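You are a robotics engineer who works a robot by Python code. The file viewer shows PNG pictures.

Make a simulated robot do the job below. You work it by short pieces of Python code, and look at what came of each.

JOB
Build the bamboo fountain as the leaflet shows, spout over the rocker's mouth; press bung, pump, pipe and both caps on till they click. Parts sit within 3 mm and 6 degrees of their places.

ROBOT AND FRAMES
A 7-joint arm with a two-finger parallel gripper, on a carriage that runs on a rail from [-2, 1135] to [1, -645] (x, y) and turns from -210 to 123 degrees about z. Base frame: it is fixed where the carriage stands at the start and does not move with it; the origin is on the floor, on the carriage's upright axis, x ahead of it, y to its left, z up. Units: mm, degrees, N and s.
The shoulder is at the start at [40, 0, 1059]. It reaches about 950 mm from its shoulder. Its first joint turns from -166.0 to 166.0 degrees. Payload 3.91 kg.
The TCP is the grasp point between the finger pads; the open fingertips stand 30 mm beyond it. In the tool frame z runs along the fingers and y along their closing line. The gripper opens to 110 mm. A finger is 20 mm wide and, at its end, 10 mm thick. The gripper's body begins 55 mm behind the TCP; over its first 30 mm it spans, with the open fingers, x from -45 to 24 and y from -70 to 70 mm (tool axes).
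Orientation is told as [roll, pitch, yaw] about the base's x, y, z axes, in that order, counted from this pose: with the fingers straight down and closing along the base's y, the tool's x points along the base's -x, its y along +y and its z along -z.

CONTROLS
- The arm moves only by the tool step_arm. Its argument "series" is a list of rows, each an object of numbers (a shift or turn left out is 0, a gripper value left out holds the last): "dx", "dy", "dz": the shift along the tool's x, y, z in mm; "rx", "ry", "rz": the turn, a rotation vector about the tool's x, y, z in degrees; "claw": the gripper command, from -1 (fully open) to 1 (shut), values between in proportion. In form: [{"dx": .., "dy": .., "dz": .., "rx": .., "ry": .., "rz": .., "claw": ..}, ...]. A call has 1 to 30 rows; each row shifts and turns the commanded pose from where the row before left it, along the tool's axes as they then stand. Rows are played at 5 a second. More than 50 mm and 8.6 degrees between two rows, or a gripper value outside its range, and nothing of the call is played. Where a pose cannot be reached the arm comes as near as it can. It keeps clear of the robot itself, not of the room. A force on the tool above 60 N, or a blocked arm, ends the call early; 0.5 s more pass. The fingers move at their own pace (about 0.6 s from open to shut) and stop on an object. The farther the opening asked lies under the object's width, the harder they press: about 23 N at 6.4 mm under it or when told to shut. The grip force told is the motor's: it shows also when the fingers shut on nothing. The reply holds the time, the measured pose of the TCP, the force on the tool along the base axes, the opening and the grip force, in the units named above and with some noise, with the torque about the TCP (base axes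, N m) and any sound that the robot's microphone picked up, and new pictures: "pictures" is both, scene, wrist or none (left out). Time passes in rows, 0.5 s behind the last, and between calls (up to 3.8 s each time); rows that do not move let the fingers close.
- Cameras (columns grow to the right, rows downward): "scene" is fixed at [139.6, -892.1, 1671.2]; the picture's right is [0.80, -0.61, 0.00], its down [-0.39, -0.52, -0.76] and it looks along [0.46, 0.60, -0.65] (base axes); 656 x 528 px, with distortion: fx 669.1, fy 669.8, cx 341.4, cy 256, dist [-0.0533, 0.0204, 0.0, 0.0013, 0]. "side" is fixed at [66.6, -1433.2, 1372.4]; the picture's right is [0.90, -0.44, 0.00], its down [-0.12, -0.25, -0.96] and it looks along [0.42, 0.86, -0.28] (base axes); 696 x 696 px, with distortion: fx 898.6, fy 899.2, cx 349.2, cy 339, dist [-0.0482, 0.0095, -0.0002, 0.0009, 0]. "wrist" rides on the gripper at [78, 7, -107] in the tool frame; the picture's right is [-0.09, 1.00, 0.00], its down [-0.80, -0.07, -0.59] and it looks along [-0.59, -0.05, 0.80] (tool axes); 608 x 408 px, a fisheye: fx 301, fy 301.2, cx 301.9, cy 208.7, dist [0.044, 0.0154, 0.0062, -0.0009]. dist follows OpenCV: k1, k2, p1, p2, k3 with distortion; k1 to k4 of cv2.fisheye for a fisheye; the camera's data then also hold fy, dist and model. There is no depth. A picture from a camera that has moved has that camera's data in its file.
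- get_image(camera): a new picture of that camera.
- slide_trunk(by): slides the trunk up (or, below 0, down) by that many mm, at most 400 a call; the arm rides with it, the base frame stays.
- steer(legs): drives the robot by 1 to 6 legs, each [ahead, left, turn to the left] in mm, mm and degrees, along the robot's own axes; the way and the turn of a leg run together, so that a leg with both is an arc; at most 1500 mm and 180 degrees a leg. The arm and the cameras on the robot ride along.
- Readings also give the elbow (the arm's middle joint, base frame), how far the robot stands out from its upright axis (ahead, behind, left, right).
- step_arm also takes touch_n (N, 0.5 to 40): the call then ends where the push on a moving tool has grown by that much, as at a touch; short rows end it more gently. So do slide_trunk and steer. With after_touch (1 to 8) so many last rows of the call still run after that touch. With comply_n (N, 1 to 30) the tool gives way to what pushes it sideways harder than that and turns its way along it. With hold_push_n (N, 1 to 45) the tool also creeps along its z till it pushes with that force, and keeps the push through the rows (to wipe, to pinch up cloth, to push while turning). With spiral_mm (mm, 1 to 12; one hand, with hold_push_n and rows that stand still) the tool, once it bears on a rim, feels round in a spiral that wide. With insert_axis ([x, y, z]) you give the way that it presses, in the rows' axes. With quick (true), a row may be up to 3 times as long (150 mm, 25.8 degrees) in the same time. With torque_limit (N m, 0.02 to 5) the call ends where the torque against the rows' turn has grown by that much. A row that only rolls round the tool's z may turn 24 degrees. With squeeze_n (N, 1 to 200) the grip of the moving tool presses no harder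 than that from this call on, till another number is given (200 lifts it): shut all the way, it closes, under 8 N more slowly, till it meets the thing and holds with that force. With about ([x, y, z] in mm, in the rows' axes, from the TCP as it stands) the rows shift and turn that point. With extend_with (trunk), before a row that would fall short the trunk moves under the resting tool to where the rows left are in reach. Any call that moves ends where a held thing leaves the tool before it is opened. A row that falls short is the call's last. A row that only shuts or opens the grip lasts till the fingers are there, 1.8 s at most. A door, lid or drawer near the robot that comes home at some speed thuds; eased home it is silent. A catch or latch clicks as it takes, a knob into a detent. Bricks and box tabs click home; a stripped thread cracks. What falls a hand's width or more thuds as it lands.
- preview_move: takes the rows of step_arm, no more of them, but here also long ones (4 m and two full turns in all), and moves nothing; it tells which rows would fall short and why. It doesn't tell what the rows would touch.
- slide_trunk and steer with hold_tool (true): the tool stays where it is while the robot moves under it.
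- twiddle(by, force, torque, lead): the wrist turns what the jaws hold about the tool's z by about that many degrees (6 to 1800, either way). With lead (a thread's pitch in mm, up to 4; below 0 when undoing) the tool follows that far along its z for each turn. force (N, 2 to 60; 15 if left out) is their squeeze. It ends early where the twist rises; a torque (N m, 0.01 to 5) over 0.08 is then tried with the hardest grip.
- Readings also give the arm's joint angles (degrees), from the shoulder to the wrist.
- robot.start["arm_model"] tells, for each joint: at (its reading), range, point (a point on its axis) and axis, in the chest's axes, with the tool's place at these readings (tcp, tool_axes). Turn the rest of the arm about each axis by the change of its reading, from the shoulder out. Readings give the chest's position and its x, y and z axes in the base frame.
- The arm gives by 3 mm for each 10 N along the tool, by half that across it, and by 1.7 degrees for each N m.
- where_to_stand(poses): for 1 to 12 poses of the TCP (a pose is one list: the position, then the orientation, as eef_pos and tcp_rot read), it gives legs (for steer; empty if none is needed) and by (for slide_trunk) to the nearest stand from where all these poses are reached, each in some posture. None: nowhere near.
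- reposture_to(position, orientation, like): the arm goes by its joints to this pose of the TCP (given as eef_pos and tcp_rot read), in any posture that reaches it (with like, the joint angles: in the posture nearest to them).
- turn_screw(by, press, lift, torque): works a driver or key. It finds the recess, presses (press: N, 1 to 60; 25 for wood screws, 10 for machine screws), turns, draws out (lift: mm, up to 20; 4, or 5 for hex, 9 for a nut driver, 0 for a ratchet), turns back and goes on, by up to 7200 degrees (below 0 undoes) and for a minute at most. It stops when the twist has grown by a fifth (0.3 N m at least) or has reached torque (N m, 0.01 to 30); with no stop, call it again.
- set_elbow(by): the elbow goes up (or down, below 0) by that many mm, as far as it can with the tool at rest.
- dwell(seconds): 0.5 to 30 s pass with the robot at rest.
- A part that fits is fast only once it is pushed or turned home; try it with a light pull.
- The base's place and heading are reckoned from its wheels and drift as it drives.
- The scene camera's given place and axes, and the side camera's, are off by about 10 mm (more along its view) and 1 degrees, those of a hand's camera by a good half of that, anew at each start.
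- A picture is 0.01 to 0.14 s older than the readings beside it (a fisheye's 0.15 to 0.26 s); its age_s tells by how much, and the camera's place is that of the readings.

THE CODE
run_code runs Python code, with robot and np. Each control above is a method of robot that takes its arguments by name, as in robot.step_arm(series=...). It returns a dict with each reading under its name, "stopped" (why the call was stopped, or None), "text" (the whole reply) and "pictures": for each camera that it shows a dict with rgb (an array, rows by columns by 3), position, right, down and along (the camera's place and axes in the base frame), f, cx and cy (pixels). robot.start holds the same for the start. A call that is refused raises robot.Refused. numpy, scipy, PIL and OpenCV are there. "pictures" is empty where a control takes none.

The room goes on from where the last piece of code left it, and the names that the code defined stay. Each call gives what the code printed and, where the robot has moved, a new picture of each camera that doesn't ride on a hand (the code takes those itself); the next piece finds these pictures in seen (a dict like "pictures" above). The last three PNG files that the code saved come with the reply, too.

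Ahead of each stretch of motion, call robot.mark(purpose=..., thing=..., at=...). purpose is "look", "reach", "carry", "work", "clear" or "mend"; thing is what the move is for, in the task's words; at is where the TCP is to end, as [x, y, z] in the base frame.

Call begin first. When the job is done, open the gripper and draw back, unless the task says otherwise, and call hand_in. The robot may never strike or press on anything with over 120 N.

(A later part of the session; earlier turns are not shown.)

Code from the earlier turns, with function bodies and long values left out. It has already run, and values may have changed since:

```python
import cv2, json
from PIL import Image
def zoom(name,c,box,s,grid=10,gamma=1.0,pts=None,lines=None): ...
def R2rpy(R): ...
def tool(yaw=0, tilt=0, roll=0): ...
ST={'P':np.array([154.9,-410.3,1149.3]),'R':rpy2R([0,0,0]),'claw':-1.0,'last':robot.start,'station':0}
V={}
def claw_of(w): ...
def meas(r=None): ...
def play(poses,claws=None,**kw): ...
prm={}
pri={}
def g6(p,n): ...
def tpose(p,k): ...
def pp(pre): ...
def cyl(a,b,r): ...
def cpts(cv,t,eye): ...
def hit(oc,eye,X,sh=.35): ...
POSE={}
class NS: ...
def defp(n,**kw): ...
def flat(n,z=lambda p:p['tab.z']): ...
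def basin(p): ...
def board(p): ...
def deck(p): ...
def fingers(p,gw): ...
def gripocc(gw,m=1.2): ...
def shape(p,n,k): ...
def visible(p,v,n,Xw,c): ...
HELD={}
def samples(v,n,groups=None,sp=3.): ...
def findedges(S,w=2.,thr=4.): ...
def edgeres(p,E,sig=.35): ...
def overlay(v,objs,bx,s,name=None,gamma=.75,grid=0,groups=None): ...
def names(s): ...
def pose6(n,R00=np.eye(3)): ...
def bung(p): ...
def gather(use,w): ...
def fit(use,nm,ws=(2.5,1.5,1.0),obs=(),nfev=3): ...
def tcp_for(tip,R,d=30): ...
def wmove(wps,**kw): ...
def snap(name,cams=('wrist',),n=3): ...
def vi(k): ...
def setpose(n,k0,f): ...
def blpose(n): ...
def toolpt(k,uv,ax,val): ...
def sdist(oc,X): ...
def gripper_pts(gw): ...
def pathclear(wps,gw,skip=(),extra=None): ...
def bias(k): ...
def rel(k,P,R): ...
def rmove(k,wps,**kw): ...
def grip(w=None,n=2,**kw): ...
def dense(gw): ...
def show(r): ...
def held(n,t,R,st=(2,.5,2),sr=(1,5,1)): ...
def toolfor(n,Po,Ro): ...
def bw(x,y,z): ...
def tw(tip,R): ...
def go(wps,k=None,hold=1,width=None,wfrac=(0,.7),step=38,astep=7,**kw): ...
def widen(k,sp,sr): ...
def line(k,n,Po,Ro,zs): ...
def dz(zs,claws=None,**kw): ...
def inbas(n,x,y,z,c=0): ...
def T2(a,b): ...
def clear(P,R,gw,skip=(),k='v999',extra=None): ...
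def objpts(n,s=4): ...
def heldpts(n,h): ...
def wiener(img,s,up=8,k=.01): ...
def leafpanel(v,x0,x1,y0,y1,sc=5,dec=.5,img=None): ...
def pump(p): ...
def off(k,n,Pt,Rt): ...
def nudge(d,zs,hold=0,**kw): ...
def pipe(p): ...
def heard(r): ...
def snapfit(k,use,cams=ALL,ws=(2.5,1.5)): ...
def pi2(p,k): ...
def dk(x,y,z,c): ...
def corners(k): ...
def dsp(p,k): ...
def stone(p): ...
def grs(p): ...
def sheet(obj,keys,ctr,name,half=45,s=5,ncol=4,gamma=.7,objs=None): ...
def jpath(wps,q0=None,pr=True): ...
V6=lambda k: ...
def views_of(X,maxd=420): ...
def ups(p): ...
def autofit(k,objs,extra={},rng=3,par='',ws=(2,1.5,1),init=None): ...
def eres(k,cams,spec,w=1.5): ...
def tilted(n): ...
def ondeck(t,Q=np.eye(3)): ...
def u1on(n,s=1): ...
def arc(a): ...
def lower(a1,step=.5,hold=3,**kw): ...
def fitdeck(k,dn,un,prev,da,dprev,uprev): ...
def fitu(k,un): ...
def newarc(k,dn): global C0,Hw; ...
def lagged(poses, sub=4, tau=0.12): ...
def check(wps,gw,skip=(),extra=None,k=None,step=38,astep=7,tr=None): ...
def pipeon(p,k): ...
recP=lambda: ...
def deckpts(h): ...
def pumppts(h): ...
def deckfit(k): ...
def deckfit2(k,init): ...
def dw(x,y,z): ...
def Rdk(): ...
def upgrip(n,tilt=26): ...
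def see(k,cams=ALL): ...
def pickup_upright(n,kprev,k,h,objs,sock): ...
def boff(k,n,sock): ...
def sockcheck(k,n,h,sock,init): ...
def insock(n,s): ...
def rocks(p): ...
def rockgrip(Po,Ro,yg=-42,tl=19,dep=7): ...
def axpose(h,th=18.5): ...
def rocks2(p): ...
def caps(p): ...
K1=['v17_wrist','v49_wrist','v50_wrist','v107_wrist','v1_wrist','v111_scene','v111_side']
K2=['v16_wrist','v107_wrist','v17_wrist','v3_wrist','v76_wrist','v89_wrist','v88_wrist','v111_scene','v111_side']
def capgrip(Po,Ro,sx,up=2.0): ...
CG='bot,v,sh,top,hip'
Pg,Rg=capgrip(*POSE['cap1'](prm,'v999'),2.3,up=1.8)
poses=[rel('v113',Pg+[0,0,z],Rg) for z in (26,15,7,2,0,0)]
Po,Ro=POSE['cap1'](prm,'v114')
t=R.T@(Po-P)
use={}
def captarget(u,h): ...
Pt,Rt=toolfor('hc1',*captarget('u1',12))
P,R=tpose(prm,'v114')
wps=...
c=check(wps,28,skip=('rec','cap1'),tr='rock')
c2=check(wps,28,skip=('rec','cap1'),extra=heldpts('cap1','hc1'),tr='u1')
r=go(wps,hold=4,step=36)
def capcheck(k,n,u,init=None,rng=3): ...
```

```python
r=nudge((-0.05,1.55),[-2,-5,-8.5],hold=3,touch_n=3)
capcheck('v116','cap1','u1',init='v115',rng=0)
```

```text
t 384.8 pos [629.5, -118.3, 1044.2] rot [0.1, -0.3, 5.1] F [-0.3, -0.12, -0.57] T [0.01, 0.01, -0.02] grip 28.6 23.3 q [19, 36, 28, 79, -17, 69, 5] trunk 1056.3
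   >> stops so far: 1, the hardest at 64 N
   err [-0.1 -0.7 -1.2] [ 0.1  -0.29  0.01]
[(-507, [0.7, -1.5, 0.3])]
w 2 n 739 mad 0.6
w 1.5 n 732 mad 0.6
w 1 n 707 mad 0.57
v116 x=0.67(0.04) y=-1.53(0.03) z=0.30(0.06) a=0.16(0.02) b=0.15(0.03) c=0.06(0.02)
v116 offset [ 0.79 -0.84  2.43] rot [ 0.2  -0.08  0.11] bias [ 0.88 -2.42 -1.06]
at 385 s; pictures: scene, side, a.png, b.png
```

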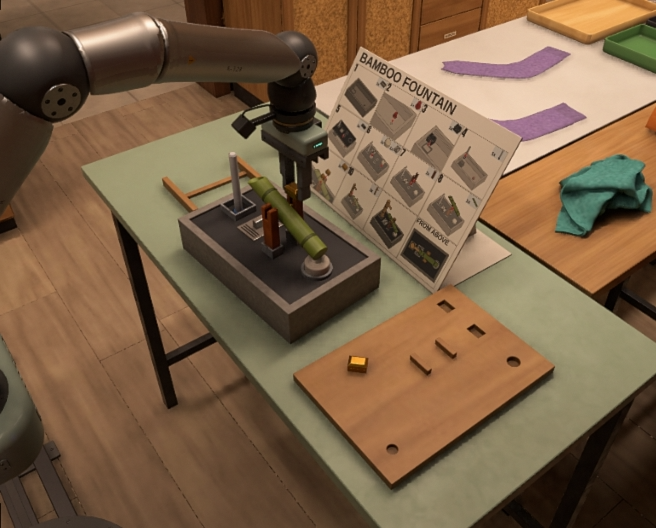

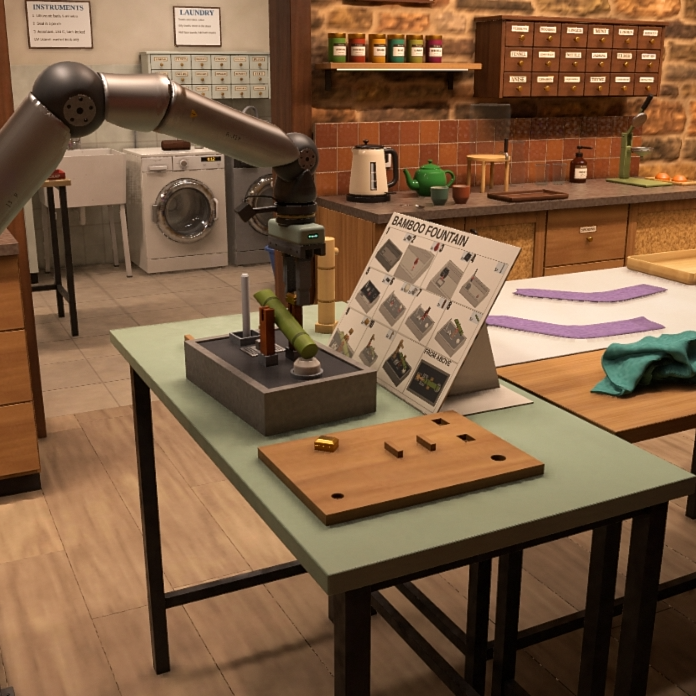

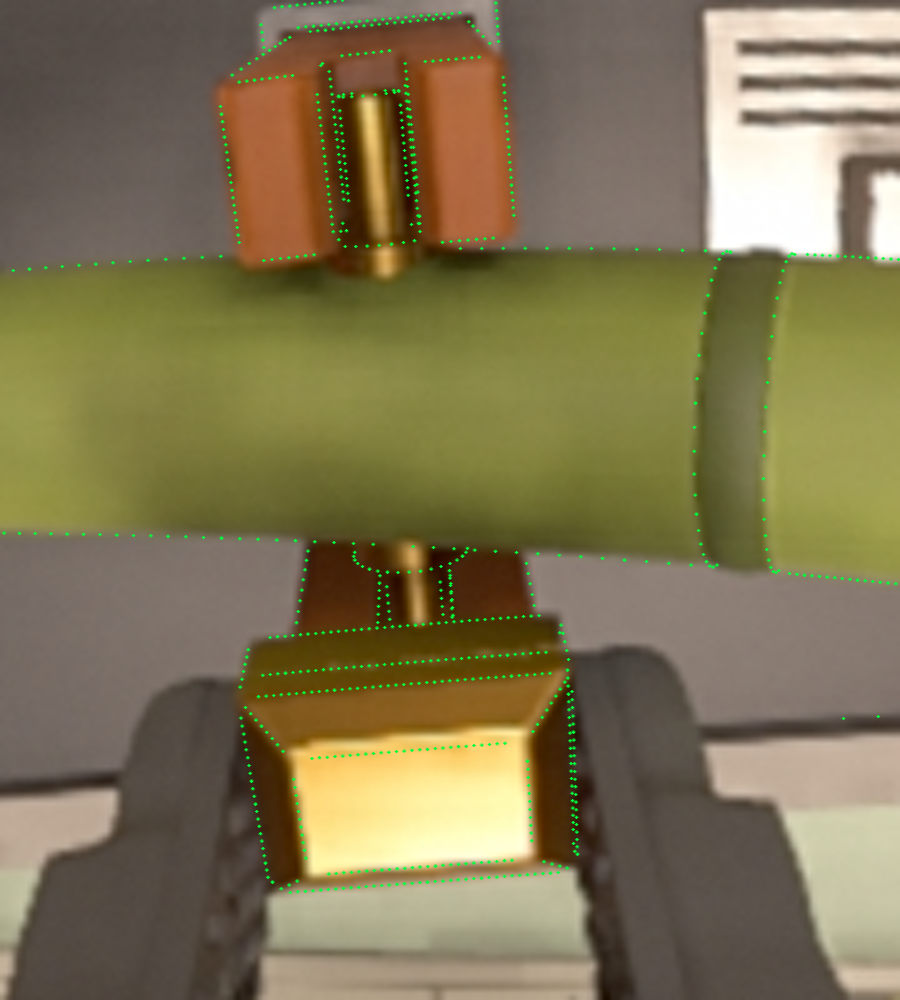

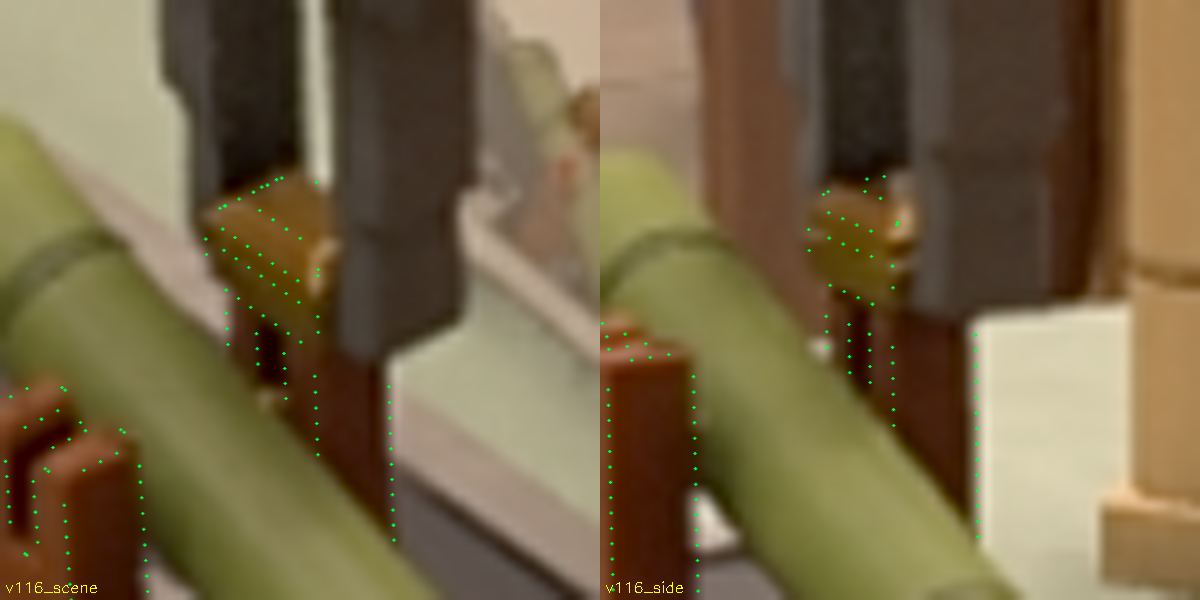

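```python
robot.mark(purpose='work',thing='first cap',at=(Pt-[0,0,20]).round().tolist())
r=nudge((-0.8,0.7),[-1,-2,-3,-4.5,-6,-7.5,-9,-10.5,-12],touch_n=5); print(r['stopped'],heard(r))
capcheck('v117','cap1','u1',init='v116',rng=0)
```

```text
t 387.5 pos [628.8, -118.0, 1036.0] rot [0.1, -0.3, 5.1] F [-0.2, 0.4, -0.2] T [0.02, -0.05, -0.05] grip 28.6 22.8 q [19, 36, 27, 80, -17, 68, 5] trunk 1056.2
   >> heard: snap
   >> stops so far: 1, the hardest at 64 N
   >> stopped in row 9: the force on the tool changed by as much as was asked; the commanded pose now lies on the row's line, as far along as the tool got
stopped in row 9: the force on the tool changed by as much as was asked; the commanded pose now lies on the row's line, as far along as the tool got ['heard: snap']
[(-489, [0.9, -1.2, -0.4])]
w 2 n 760 mad 0.67
w 1.5 n 748 mad 0.65
w 1 n 719 mad 0.63
v117 x=0.80(0.03) y=-1.31(0.03) z=-0.32(0.05) a=0.19(0.02) b=0.12(0.02) c=0.00(0.01)
v117 offset [-0.04 -0.09 -7.1 ] rot [ 0.23 -0.14  0.06] bias [ 0.74 -1.36 -1.23]
at 387 s; pictures: scene, side, a.png, b.png
```

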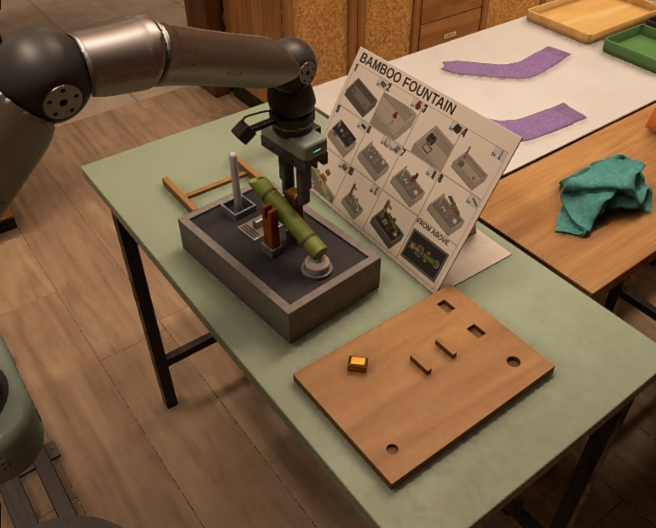

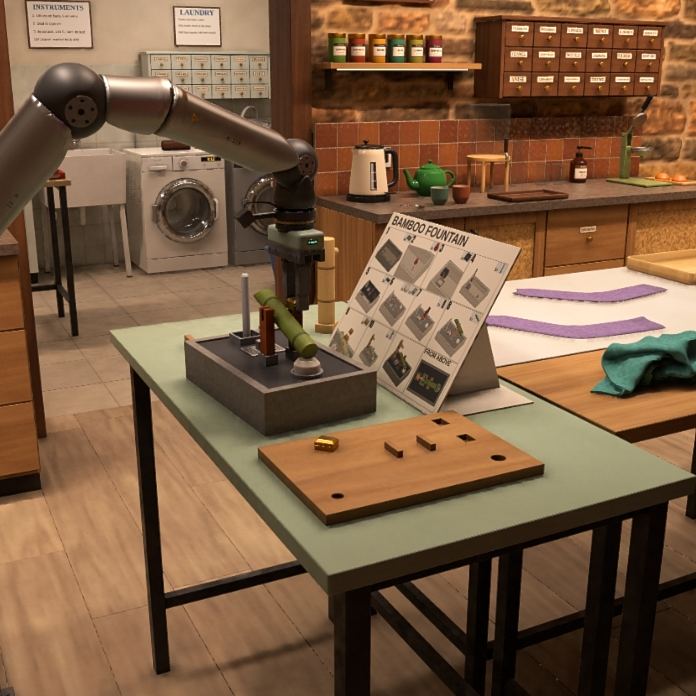

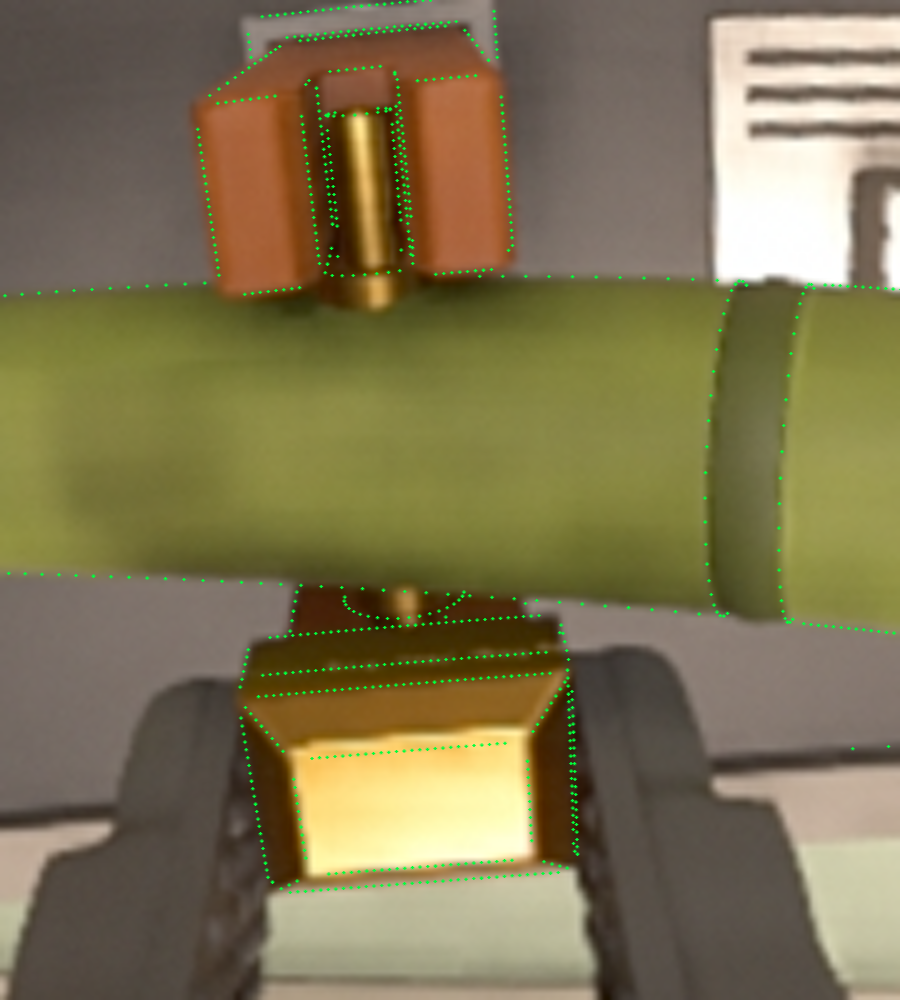

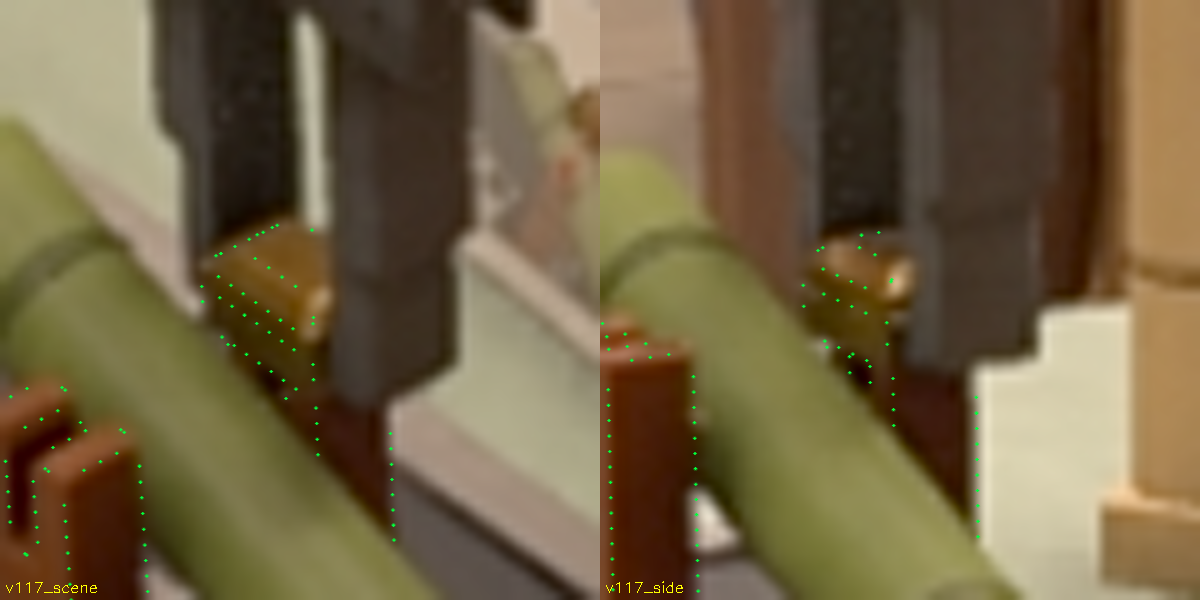

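```python
z0=ST['P'][2]
r=dz([-1.5,-3,-4.5,-4.5,-4.5],touch_n=16); print(r['stopped'],heard(r))
up=z0-ST['P'][2]
r=dz([up*.5,up,up+1.5,up+3,up+3,up+3,up+3],touch_n=None) if False else None
print(up,ST['P'],meas(ST['last'])[0])
```

```text
t 388.6 pos [628.6, -117.9, 1035.8] rot [0.1, -0.4, 5.1] F [-0.2, 0.35, 8.4] T [-0.01, 0.06, 0.02] grip 28.6 22.9 q [19, 36, 27, 80, -17, 67, 5] trunk 1056.3
   >> stops so far: 1, the hardest at 64 N
   err [-0.2  0.1  4.3] [ 0.01 -0.1   0.  ]
None []
4.5 [ 628.8 -118.  1031.5] [ 628.6 -117.9 1035.8]
at 389 s; pictures: scene, side
```

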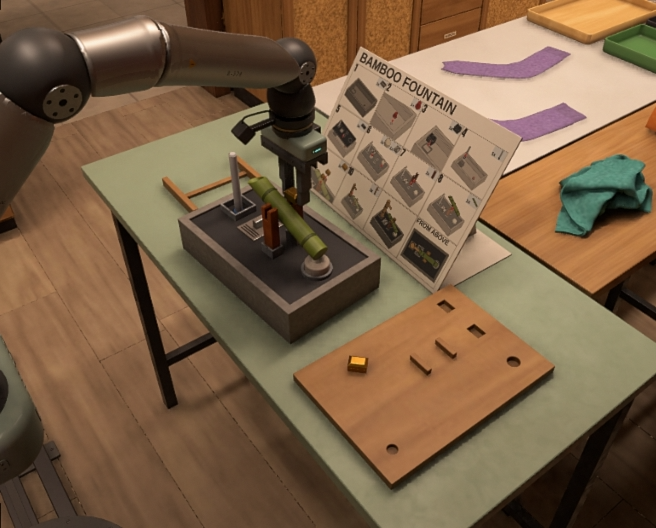

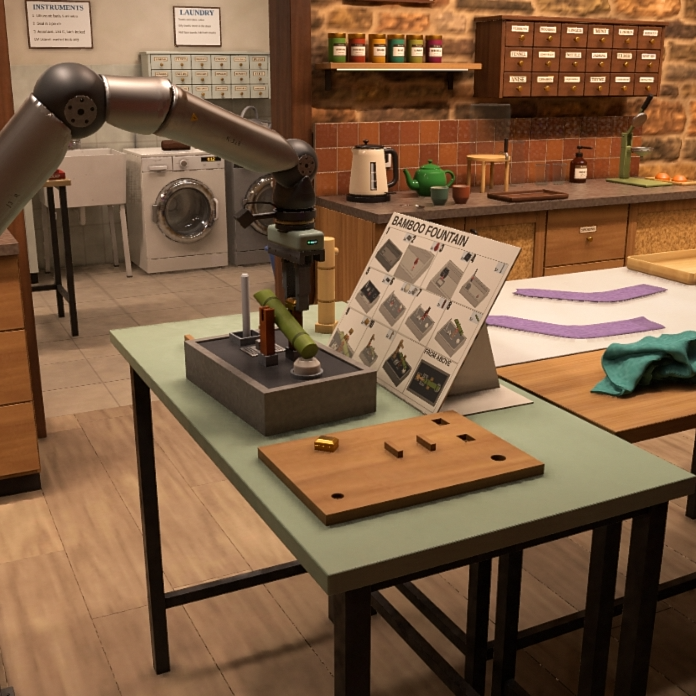

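```python
r=dz([2.5,4.5,6,7.5,7.5,7.5,7.5]); print(r['stopped'],heard(r))
capcheck('v118','cap1','u1',init='v117',rng=0)
ims=[zoom(None,V[k+'_side'],(275,285,320,370),10,0,.6) for k in('v117','v118')]+[zoom(None,V[k+'_scene'],(275,170,320,255),10,0,.6) for k in('v117','v118')]
Image.fromarray(np.hstack(ims)).save('b.png')
Image.fromarray(np.hstack([zoom(None,V[k+'_wrist'],(255,110,345,170),9,0,.5) for k in('v117','v118')])).save('c.png')
```

```text
t 390.1 pos [627.7, -115.9, 1036.2] rot [0.0, -0.2, 5.1] F [-0.41, -0.21, -0.96] T [0.01, 0.01, -0.03] grip 28.6 22.9 q [19, 36, 27, 80, -17, 68, 5] trunk 1056.3
   >> stops so far: 1, the hardest at 64 N
   err [-1.1  2.1 -2.8] [-0.11  0.09 -0.  ]
None []
[(-429, [1.0, -1.7, -0.8])]
w 2 n 712 mad 0.67
w 1.5 n 723 mad 0.67
w 1 n 698 mad 0.62
v118 x=0.86(0.04) y=-2.56(0.03) z=-0.46(0.06) a=0.39(0.02) b=0.02(0.03) c=0.02(0.02)
v118 offset [ 0.04 -0.1  -5.36] rot [ 0.3  -0.11  0.04] bias [ 0.83 -1.4  -2.49]
at 390 s; pictures: scene, side, a.png, b.png, c.png
```

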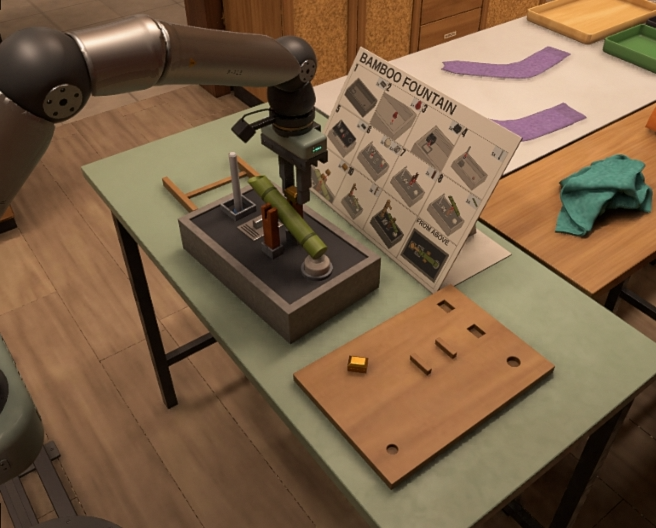

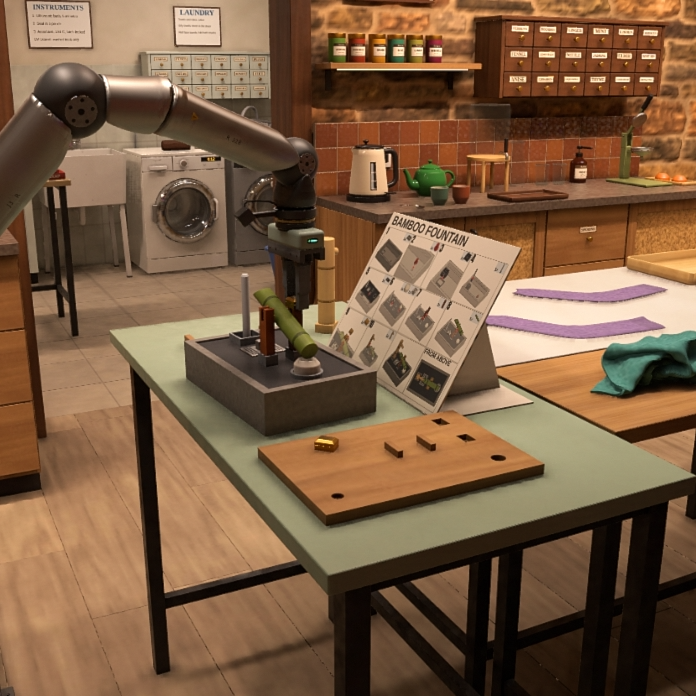

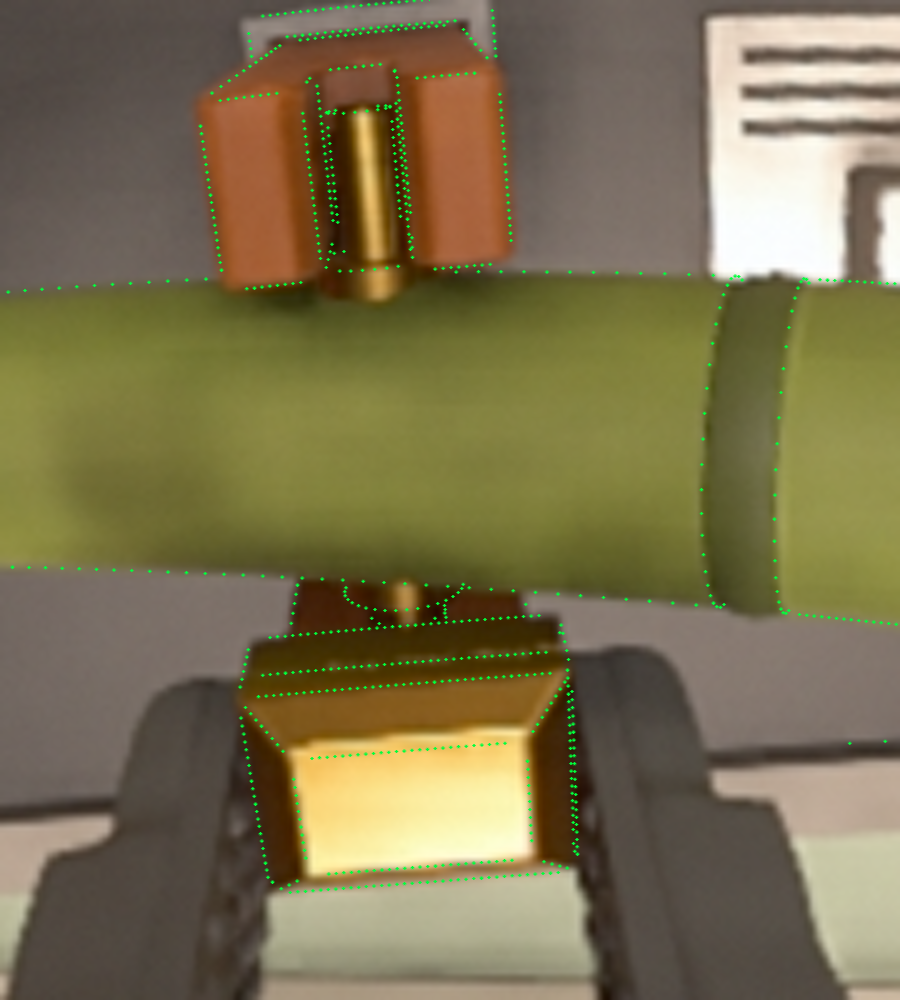

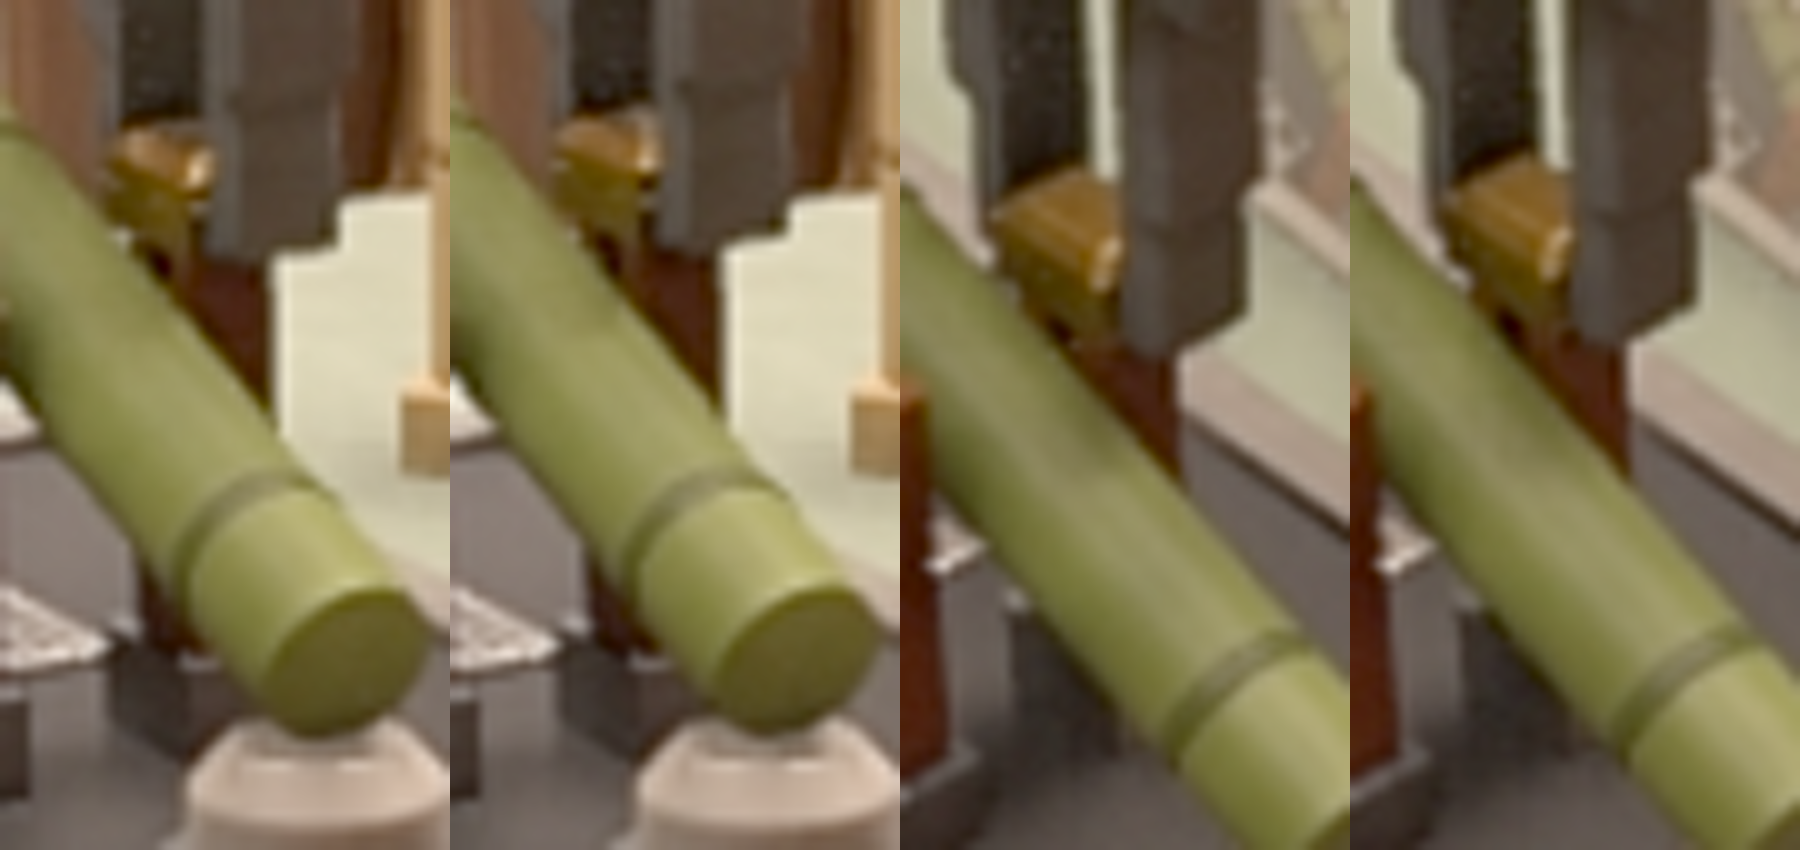

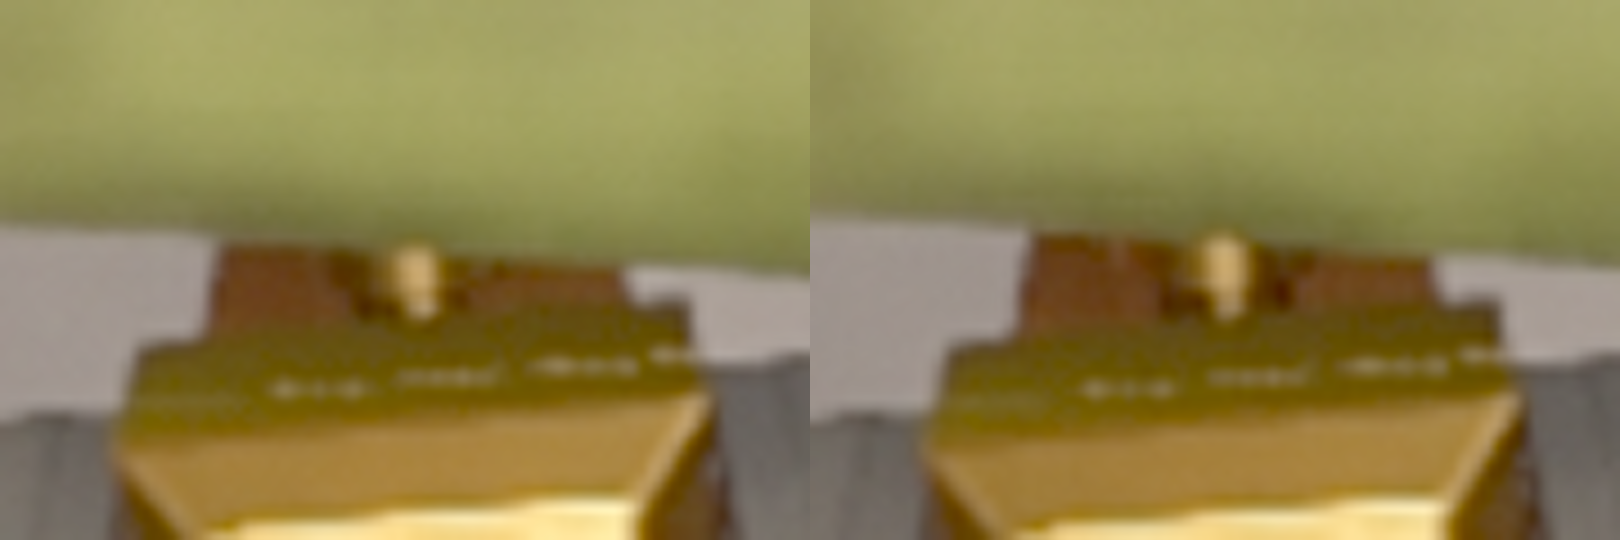

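```python
def shift(va,vb,bx):
    a=cv2.cvtColor(V[va]['rgb'],cv2.COLOR_RGB2GRAY).astype(np.float32); b=cv2.cvtColor(V[vb]['rgb'],cv2.COLOR_RGB2GRAY).astype(np.float32)
    W=np.array([[1,0,bx[0]],[0,1,bx[1]]],np.float32)
    cc,W=cv2.findTransformECC(a[bx[1]:bx[3],bx[0]:bx[2]].copy(),b,W,cv2.MOTION_TRANSLATION,(3,100,1e-6),None,1)
    return (W[:,2]-bx[:2]).round(2),round(cc,3)
for nm,bx in [('mouth',(251,286,274,304)),('tail',(298,342,320,360)),('finger',(295,290,314,312)),('pipe',(238,268,254,284))]:
    print(nm,shift('v117_side','v118_side',bx),shift('v116_side','v117_side',bx))
for nm,bx in [('mouth',(246,172,272,196)),('tail',(305,238,330,262))]:
    print(nm,shift('v117_scene','v118_scene',bx),shift('v116_scene','v117_scene',bx))
```

```text
mouth (array([-0.15, -1.02]), 0.986) (array([ 0.01, -0.05]), 0.994)
tail (array([-0.06, -0.2 ]), 0.996) (array([ 0.  , -0.05]), 0.998)
finger (array([-0.03, -0.69]), 0.973) (array([ 4.36, -0.69]), 0.859)
pipe (array([0.03, 0.02]), 0.999) (array([-0.  , -0.01]), 0.999)
mouth (array([-0.09, -0.58]), 0.975) (array([-0., -0.]), 0.994)
tail (array([-0.08, -0.36]), 0.989) (array([-0.02, -0.05]), 0.992)
at 390 s; pictures: none, as the robot has not moved
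```

```python
r=dz([-2,-4,-5]); print(heard(r))
def oncap(u,n):
    def f(p,k):
        P,R=POSE[u](p,k); t,Q=g6(p,n); return P+R@t,R@Q
    return f
defp('k1',x=(0,.3),y=(0,.3),z=(-7.3,.7),a=(0,.5),b=(0,.5),c=(0,.7)); setpose('cap1',119,oncap('u1','k1'))
robot.mark(purpose='clear',thing='first cap',at=(Pt+[0,0,25]).round().tolist())
r=grip(43,2); print(heard(r))
P0=ST['P'].copy(); Rr=ST['R']
r=play([(P0+np.array([0,0,z]),Rr) for z in (8,20,32,42)],touch_n=4); print(r['stopped'],heard(r))
see('v119'); widen('v119',2,.12)
autofit('v119','u1 u2 rock:tube,ring,mo,tail deck gr:ft,ht',init='v115')
fit({'v119_wrist':'rock u1 u2 deck gr:ft,ht cap1:'+CG,'v119_scene':'rock u1 u2 cap1:'+CG,'v119_side':'rock u1 u2 cap1:'+CG},V6('v119')+' k1 u1s u2s rk1',ws=(2,1.5,1)); pp('v119 k1 u1s u2s rk1')
overlay('v119_wrist',['rock','u1','u2','cap1','deck'],(220,10,400,210),5,'a.png')
sheet('cap1',['v119_scene','v119_side'],dw(0,-25,85),'b.png',half=40,s=8,ncol=2,objs=['cap1','u1','u2','rock'])
```

```text
t 390.8 pos [628.7, -117.6, 1036.0] rot [-0.1, -0.1, 5.1] F [0.0, -0.7, 4.2] T [-0.07, -0.01, 0.02] grip 28.6 22.5 q [19, 36, 27, 80, -17, 68, 5] trunk 1056.4
   >> stops so far: 1, the hardest at 64 N
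   err [-0.1  0.4  2. ] [-0.22  0.18 -0.  ]
[]
t 392.0 pos [628.5, -117.6, 1036.1] rot [0.0, -0.1, 5.1] F [-0.03, 0.1, 0.09] T [0.0, 0.0, 0.0] grip 43.5 0.2 q [19, 36, 27, 80, -17, 68, 5] trunk 1056.3
   >> stops so far: 1, the hardest at 64 N
   err [-0.3  0.4  2.1] [-0.12  0.19 -0.  ]
[]
t 394.1 pos [628.1, -116.1, 1075.0] rot [0.0, -0.1, 5.1] F [0.4, 0.3, 0.0] T [-0.01, -0.01, 0.0] grip 43.5 0.0 q [18, 34, 27, 76, -16, 73, 4] trunk 1056.3
   >> stops so far: 1, the hardest at 64 N
   err [-0.7  1.9 -1. ] [-0.12  0.19 -0.  ]
None []
[(-362, [0.8, -1.6, -2.7]), (-306, [0.4, -2.0, -2.5]), (-272, [0.4, 0.3, -0.5]), (-192, [3.8, -1.3, -3.0]), (-124, [3.2, 0.6, -0.3])]
w 2 n 629 mad 0.78
w 1.5 n 625 mad 0.77
w 1 n 584 mad 0.72
v119 x=1.08(0.06) y=-2.13(0.05) z=-2.99(0.08) a=0.24(0.02) b=0.40(0.03) c=-0.25(0.02)
w 2 n 1142 mad 0.45
w 1.5 n 1109 mad 0.44
w 1 n 1097 mad 0.43
v119 x=0.65(0.13) y=-0.96(0.12) z=-3.01(0.09) a=-0.00(0.04) b=0.07(0.05) c=-0.02(0.02)
k1 x=0.19(0.20) y=-0.23(0.17) z=-6.24(0.50) a=-0.31(0.38) b=0.73(0.37) c=0.33(0.59)
u1s x=-0.25(0.31) y=-0.15(0.34) z=1.06(0.50) a=-0.50(0.27) b=-0.11(0.26) c=-0.24(0.62)
u2s x=-0.17(0.10) y=-0.09(0.22) z=2.09(0.17) a=-0.05(0.15) b=0.47(0.09) c=0.28(0.26)
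rk1 x=600.73(0.07) y=-119.34(0.08) z=992.95(0.09) a=1.94(0.07) b=-0.45(0.33) c=0.52(0.04)
at 394 s; pictures: scene, side, a.png, b.png
```

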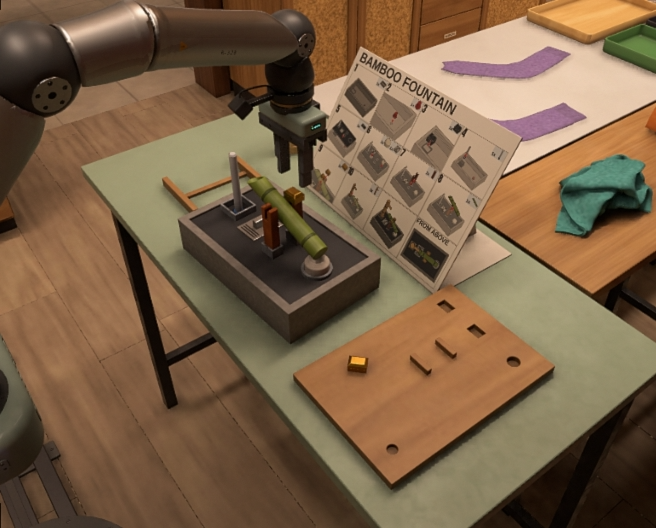

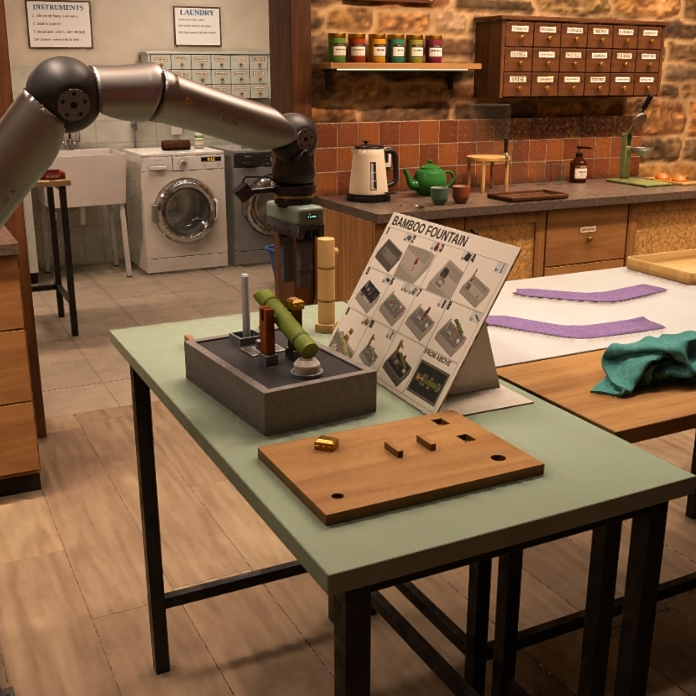

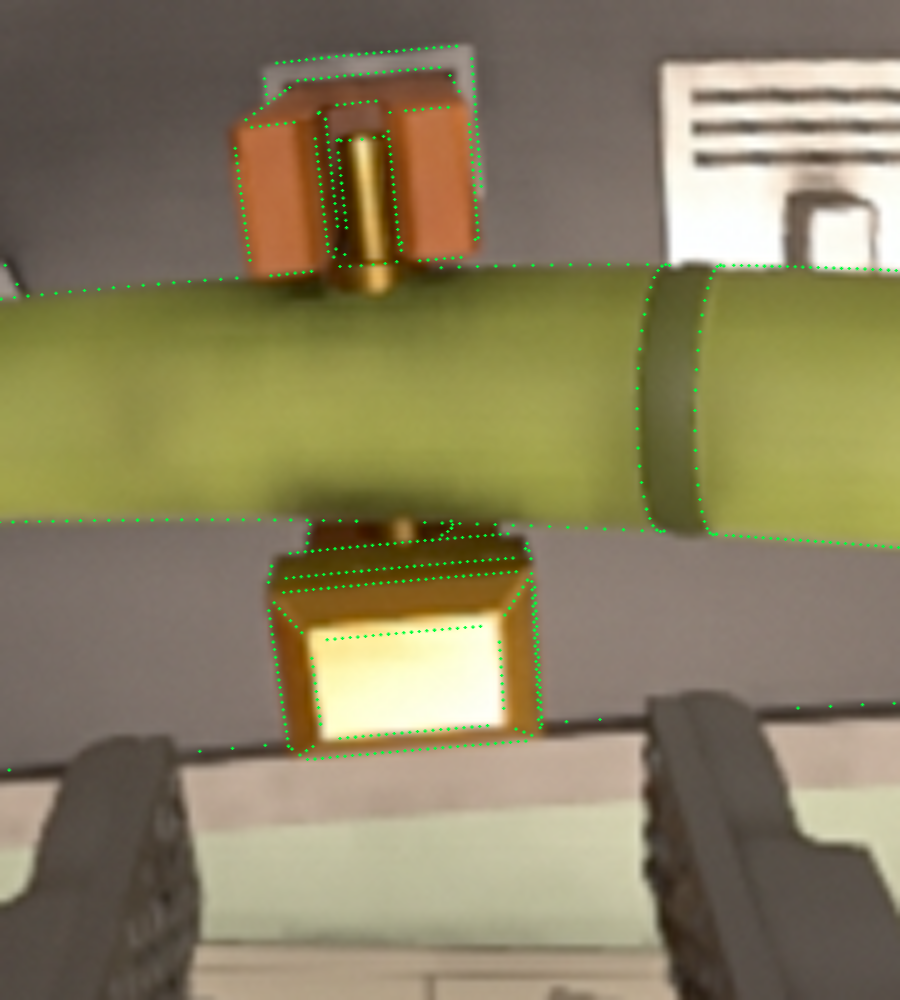

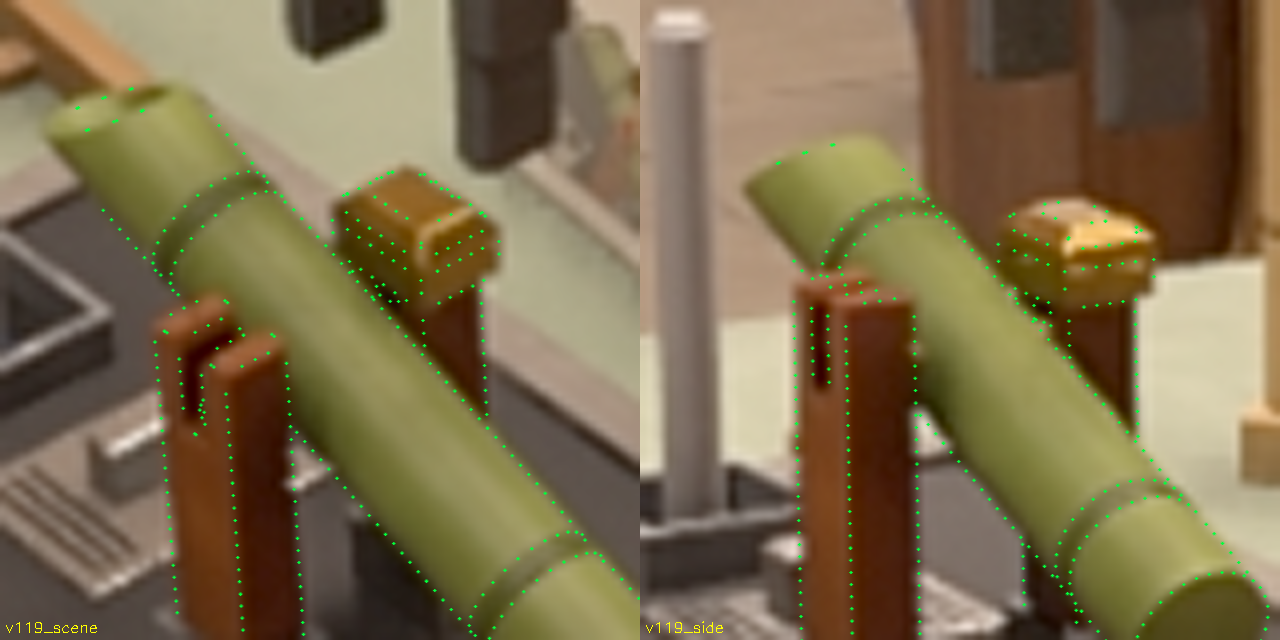

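```python
prm['k1.z']+=prm['u1s.z']-2.1; prm['u1s.z']=2.1
Pg,Rg=capgrip(*POSE['cap2'](prm,'v999'),-2.8,up=2.5); print(Pg,clear(Pg,Rg,44,skip=('rec',)))
wps=[(np.array([618,-175,1078.]),tool(10,0)),(np.array([578,-320,1005.]),tool(35,0)),(Pg+[0,0,36],Rg)]
c=check(wps,44,skip=('rec',),tr='rock'); print(c); assert min(c.values())>12
qs=jpath(wps+[(Pg,Rg)],ST['last']['joint angles'],pr=False); print(np.round(qs[-1]))
robot.mark(purpose='reach',thing='second cap',at=Pg.round().tolist())
r=go(wps,hold=4)
see('v120'); widen('v120',1.2,.15)
autofit('v120','cap2:'+CG+' brd',extra={'v120_scene':'fin','v120_side':'fin'})
overlay('v120_wrist',['cap2','brd'],(220,60,400,200),6,'a.png');
sheet('fin',['v120_scene','v120_side'],[563,-373,890],'b.png',half=40,s=7,ncol=2,objs=['fin','cap2','brd'])
```

```text
[ 561.04 -374.98  897.63] {'table': 17.9, 'brd': 2.5, 'cap2': 8.2}
rock [28, 29, 29, 31, 32, 34, 36, 39, 40, 40, 40, 40, 40, 40, 40, 40, 40, 40, 40, 40, 40, 40, 40, 40, 40, 40, 40, 40, 40, 40, 40, 40, 40, 40, 40, 40, 40, 40, 40]
{'u1': 35.0, 'rock': 28.1, 'cap1': 26.1, 'cap2': 25.6, 'brd': 38.5}
[ 47.  47.  29.  86. -26.  53. -54.]
t 397.2 pos [562.0, -376.0, 934.4] rot [0.1, 0.4, 43.8] F [0.08, 0.12, 0.19] T [-0.01, 0.0, 0.02] grip 43.5 0.1 q [46, 44, 29, 86, -24, 57, -55] trunk 1056.0
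   >> stops so far: 1, the hardest at 64 N
   err [0.6 0.2 0.9] [-0.21  0.36 -0.1 ]
[(-116, [0.2, -1.7, 0.3]), (-116, [0.2, -1.7, 0.3]), (-75, [-3.2, 0.2, 2.3]), (-54, [-2.5, -1.6, 0.6]), (-26, [2.7, 2.9, -1.1])]
w 2 n 164 mad 0.39
w 1.5 n 161 mad 0.4
w 1 n 160 mad 0.39
v120 x=0.21(0.08) y=-1.97(0.12) z=0.63(0.12) a=0.14(0.08) b=0.03(0.06) c=0.02(0.05)
at 397 s; pictures: scene, side, a.png, b.png
```

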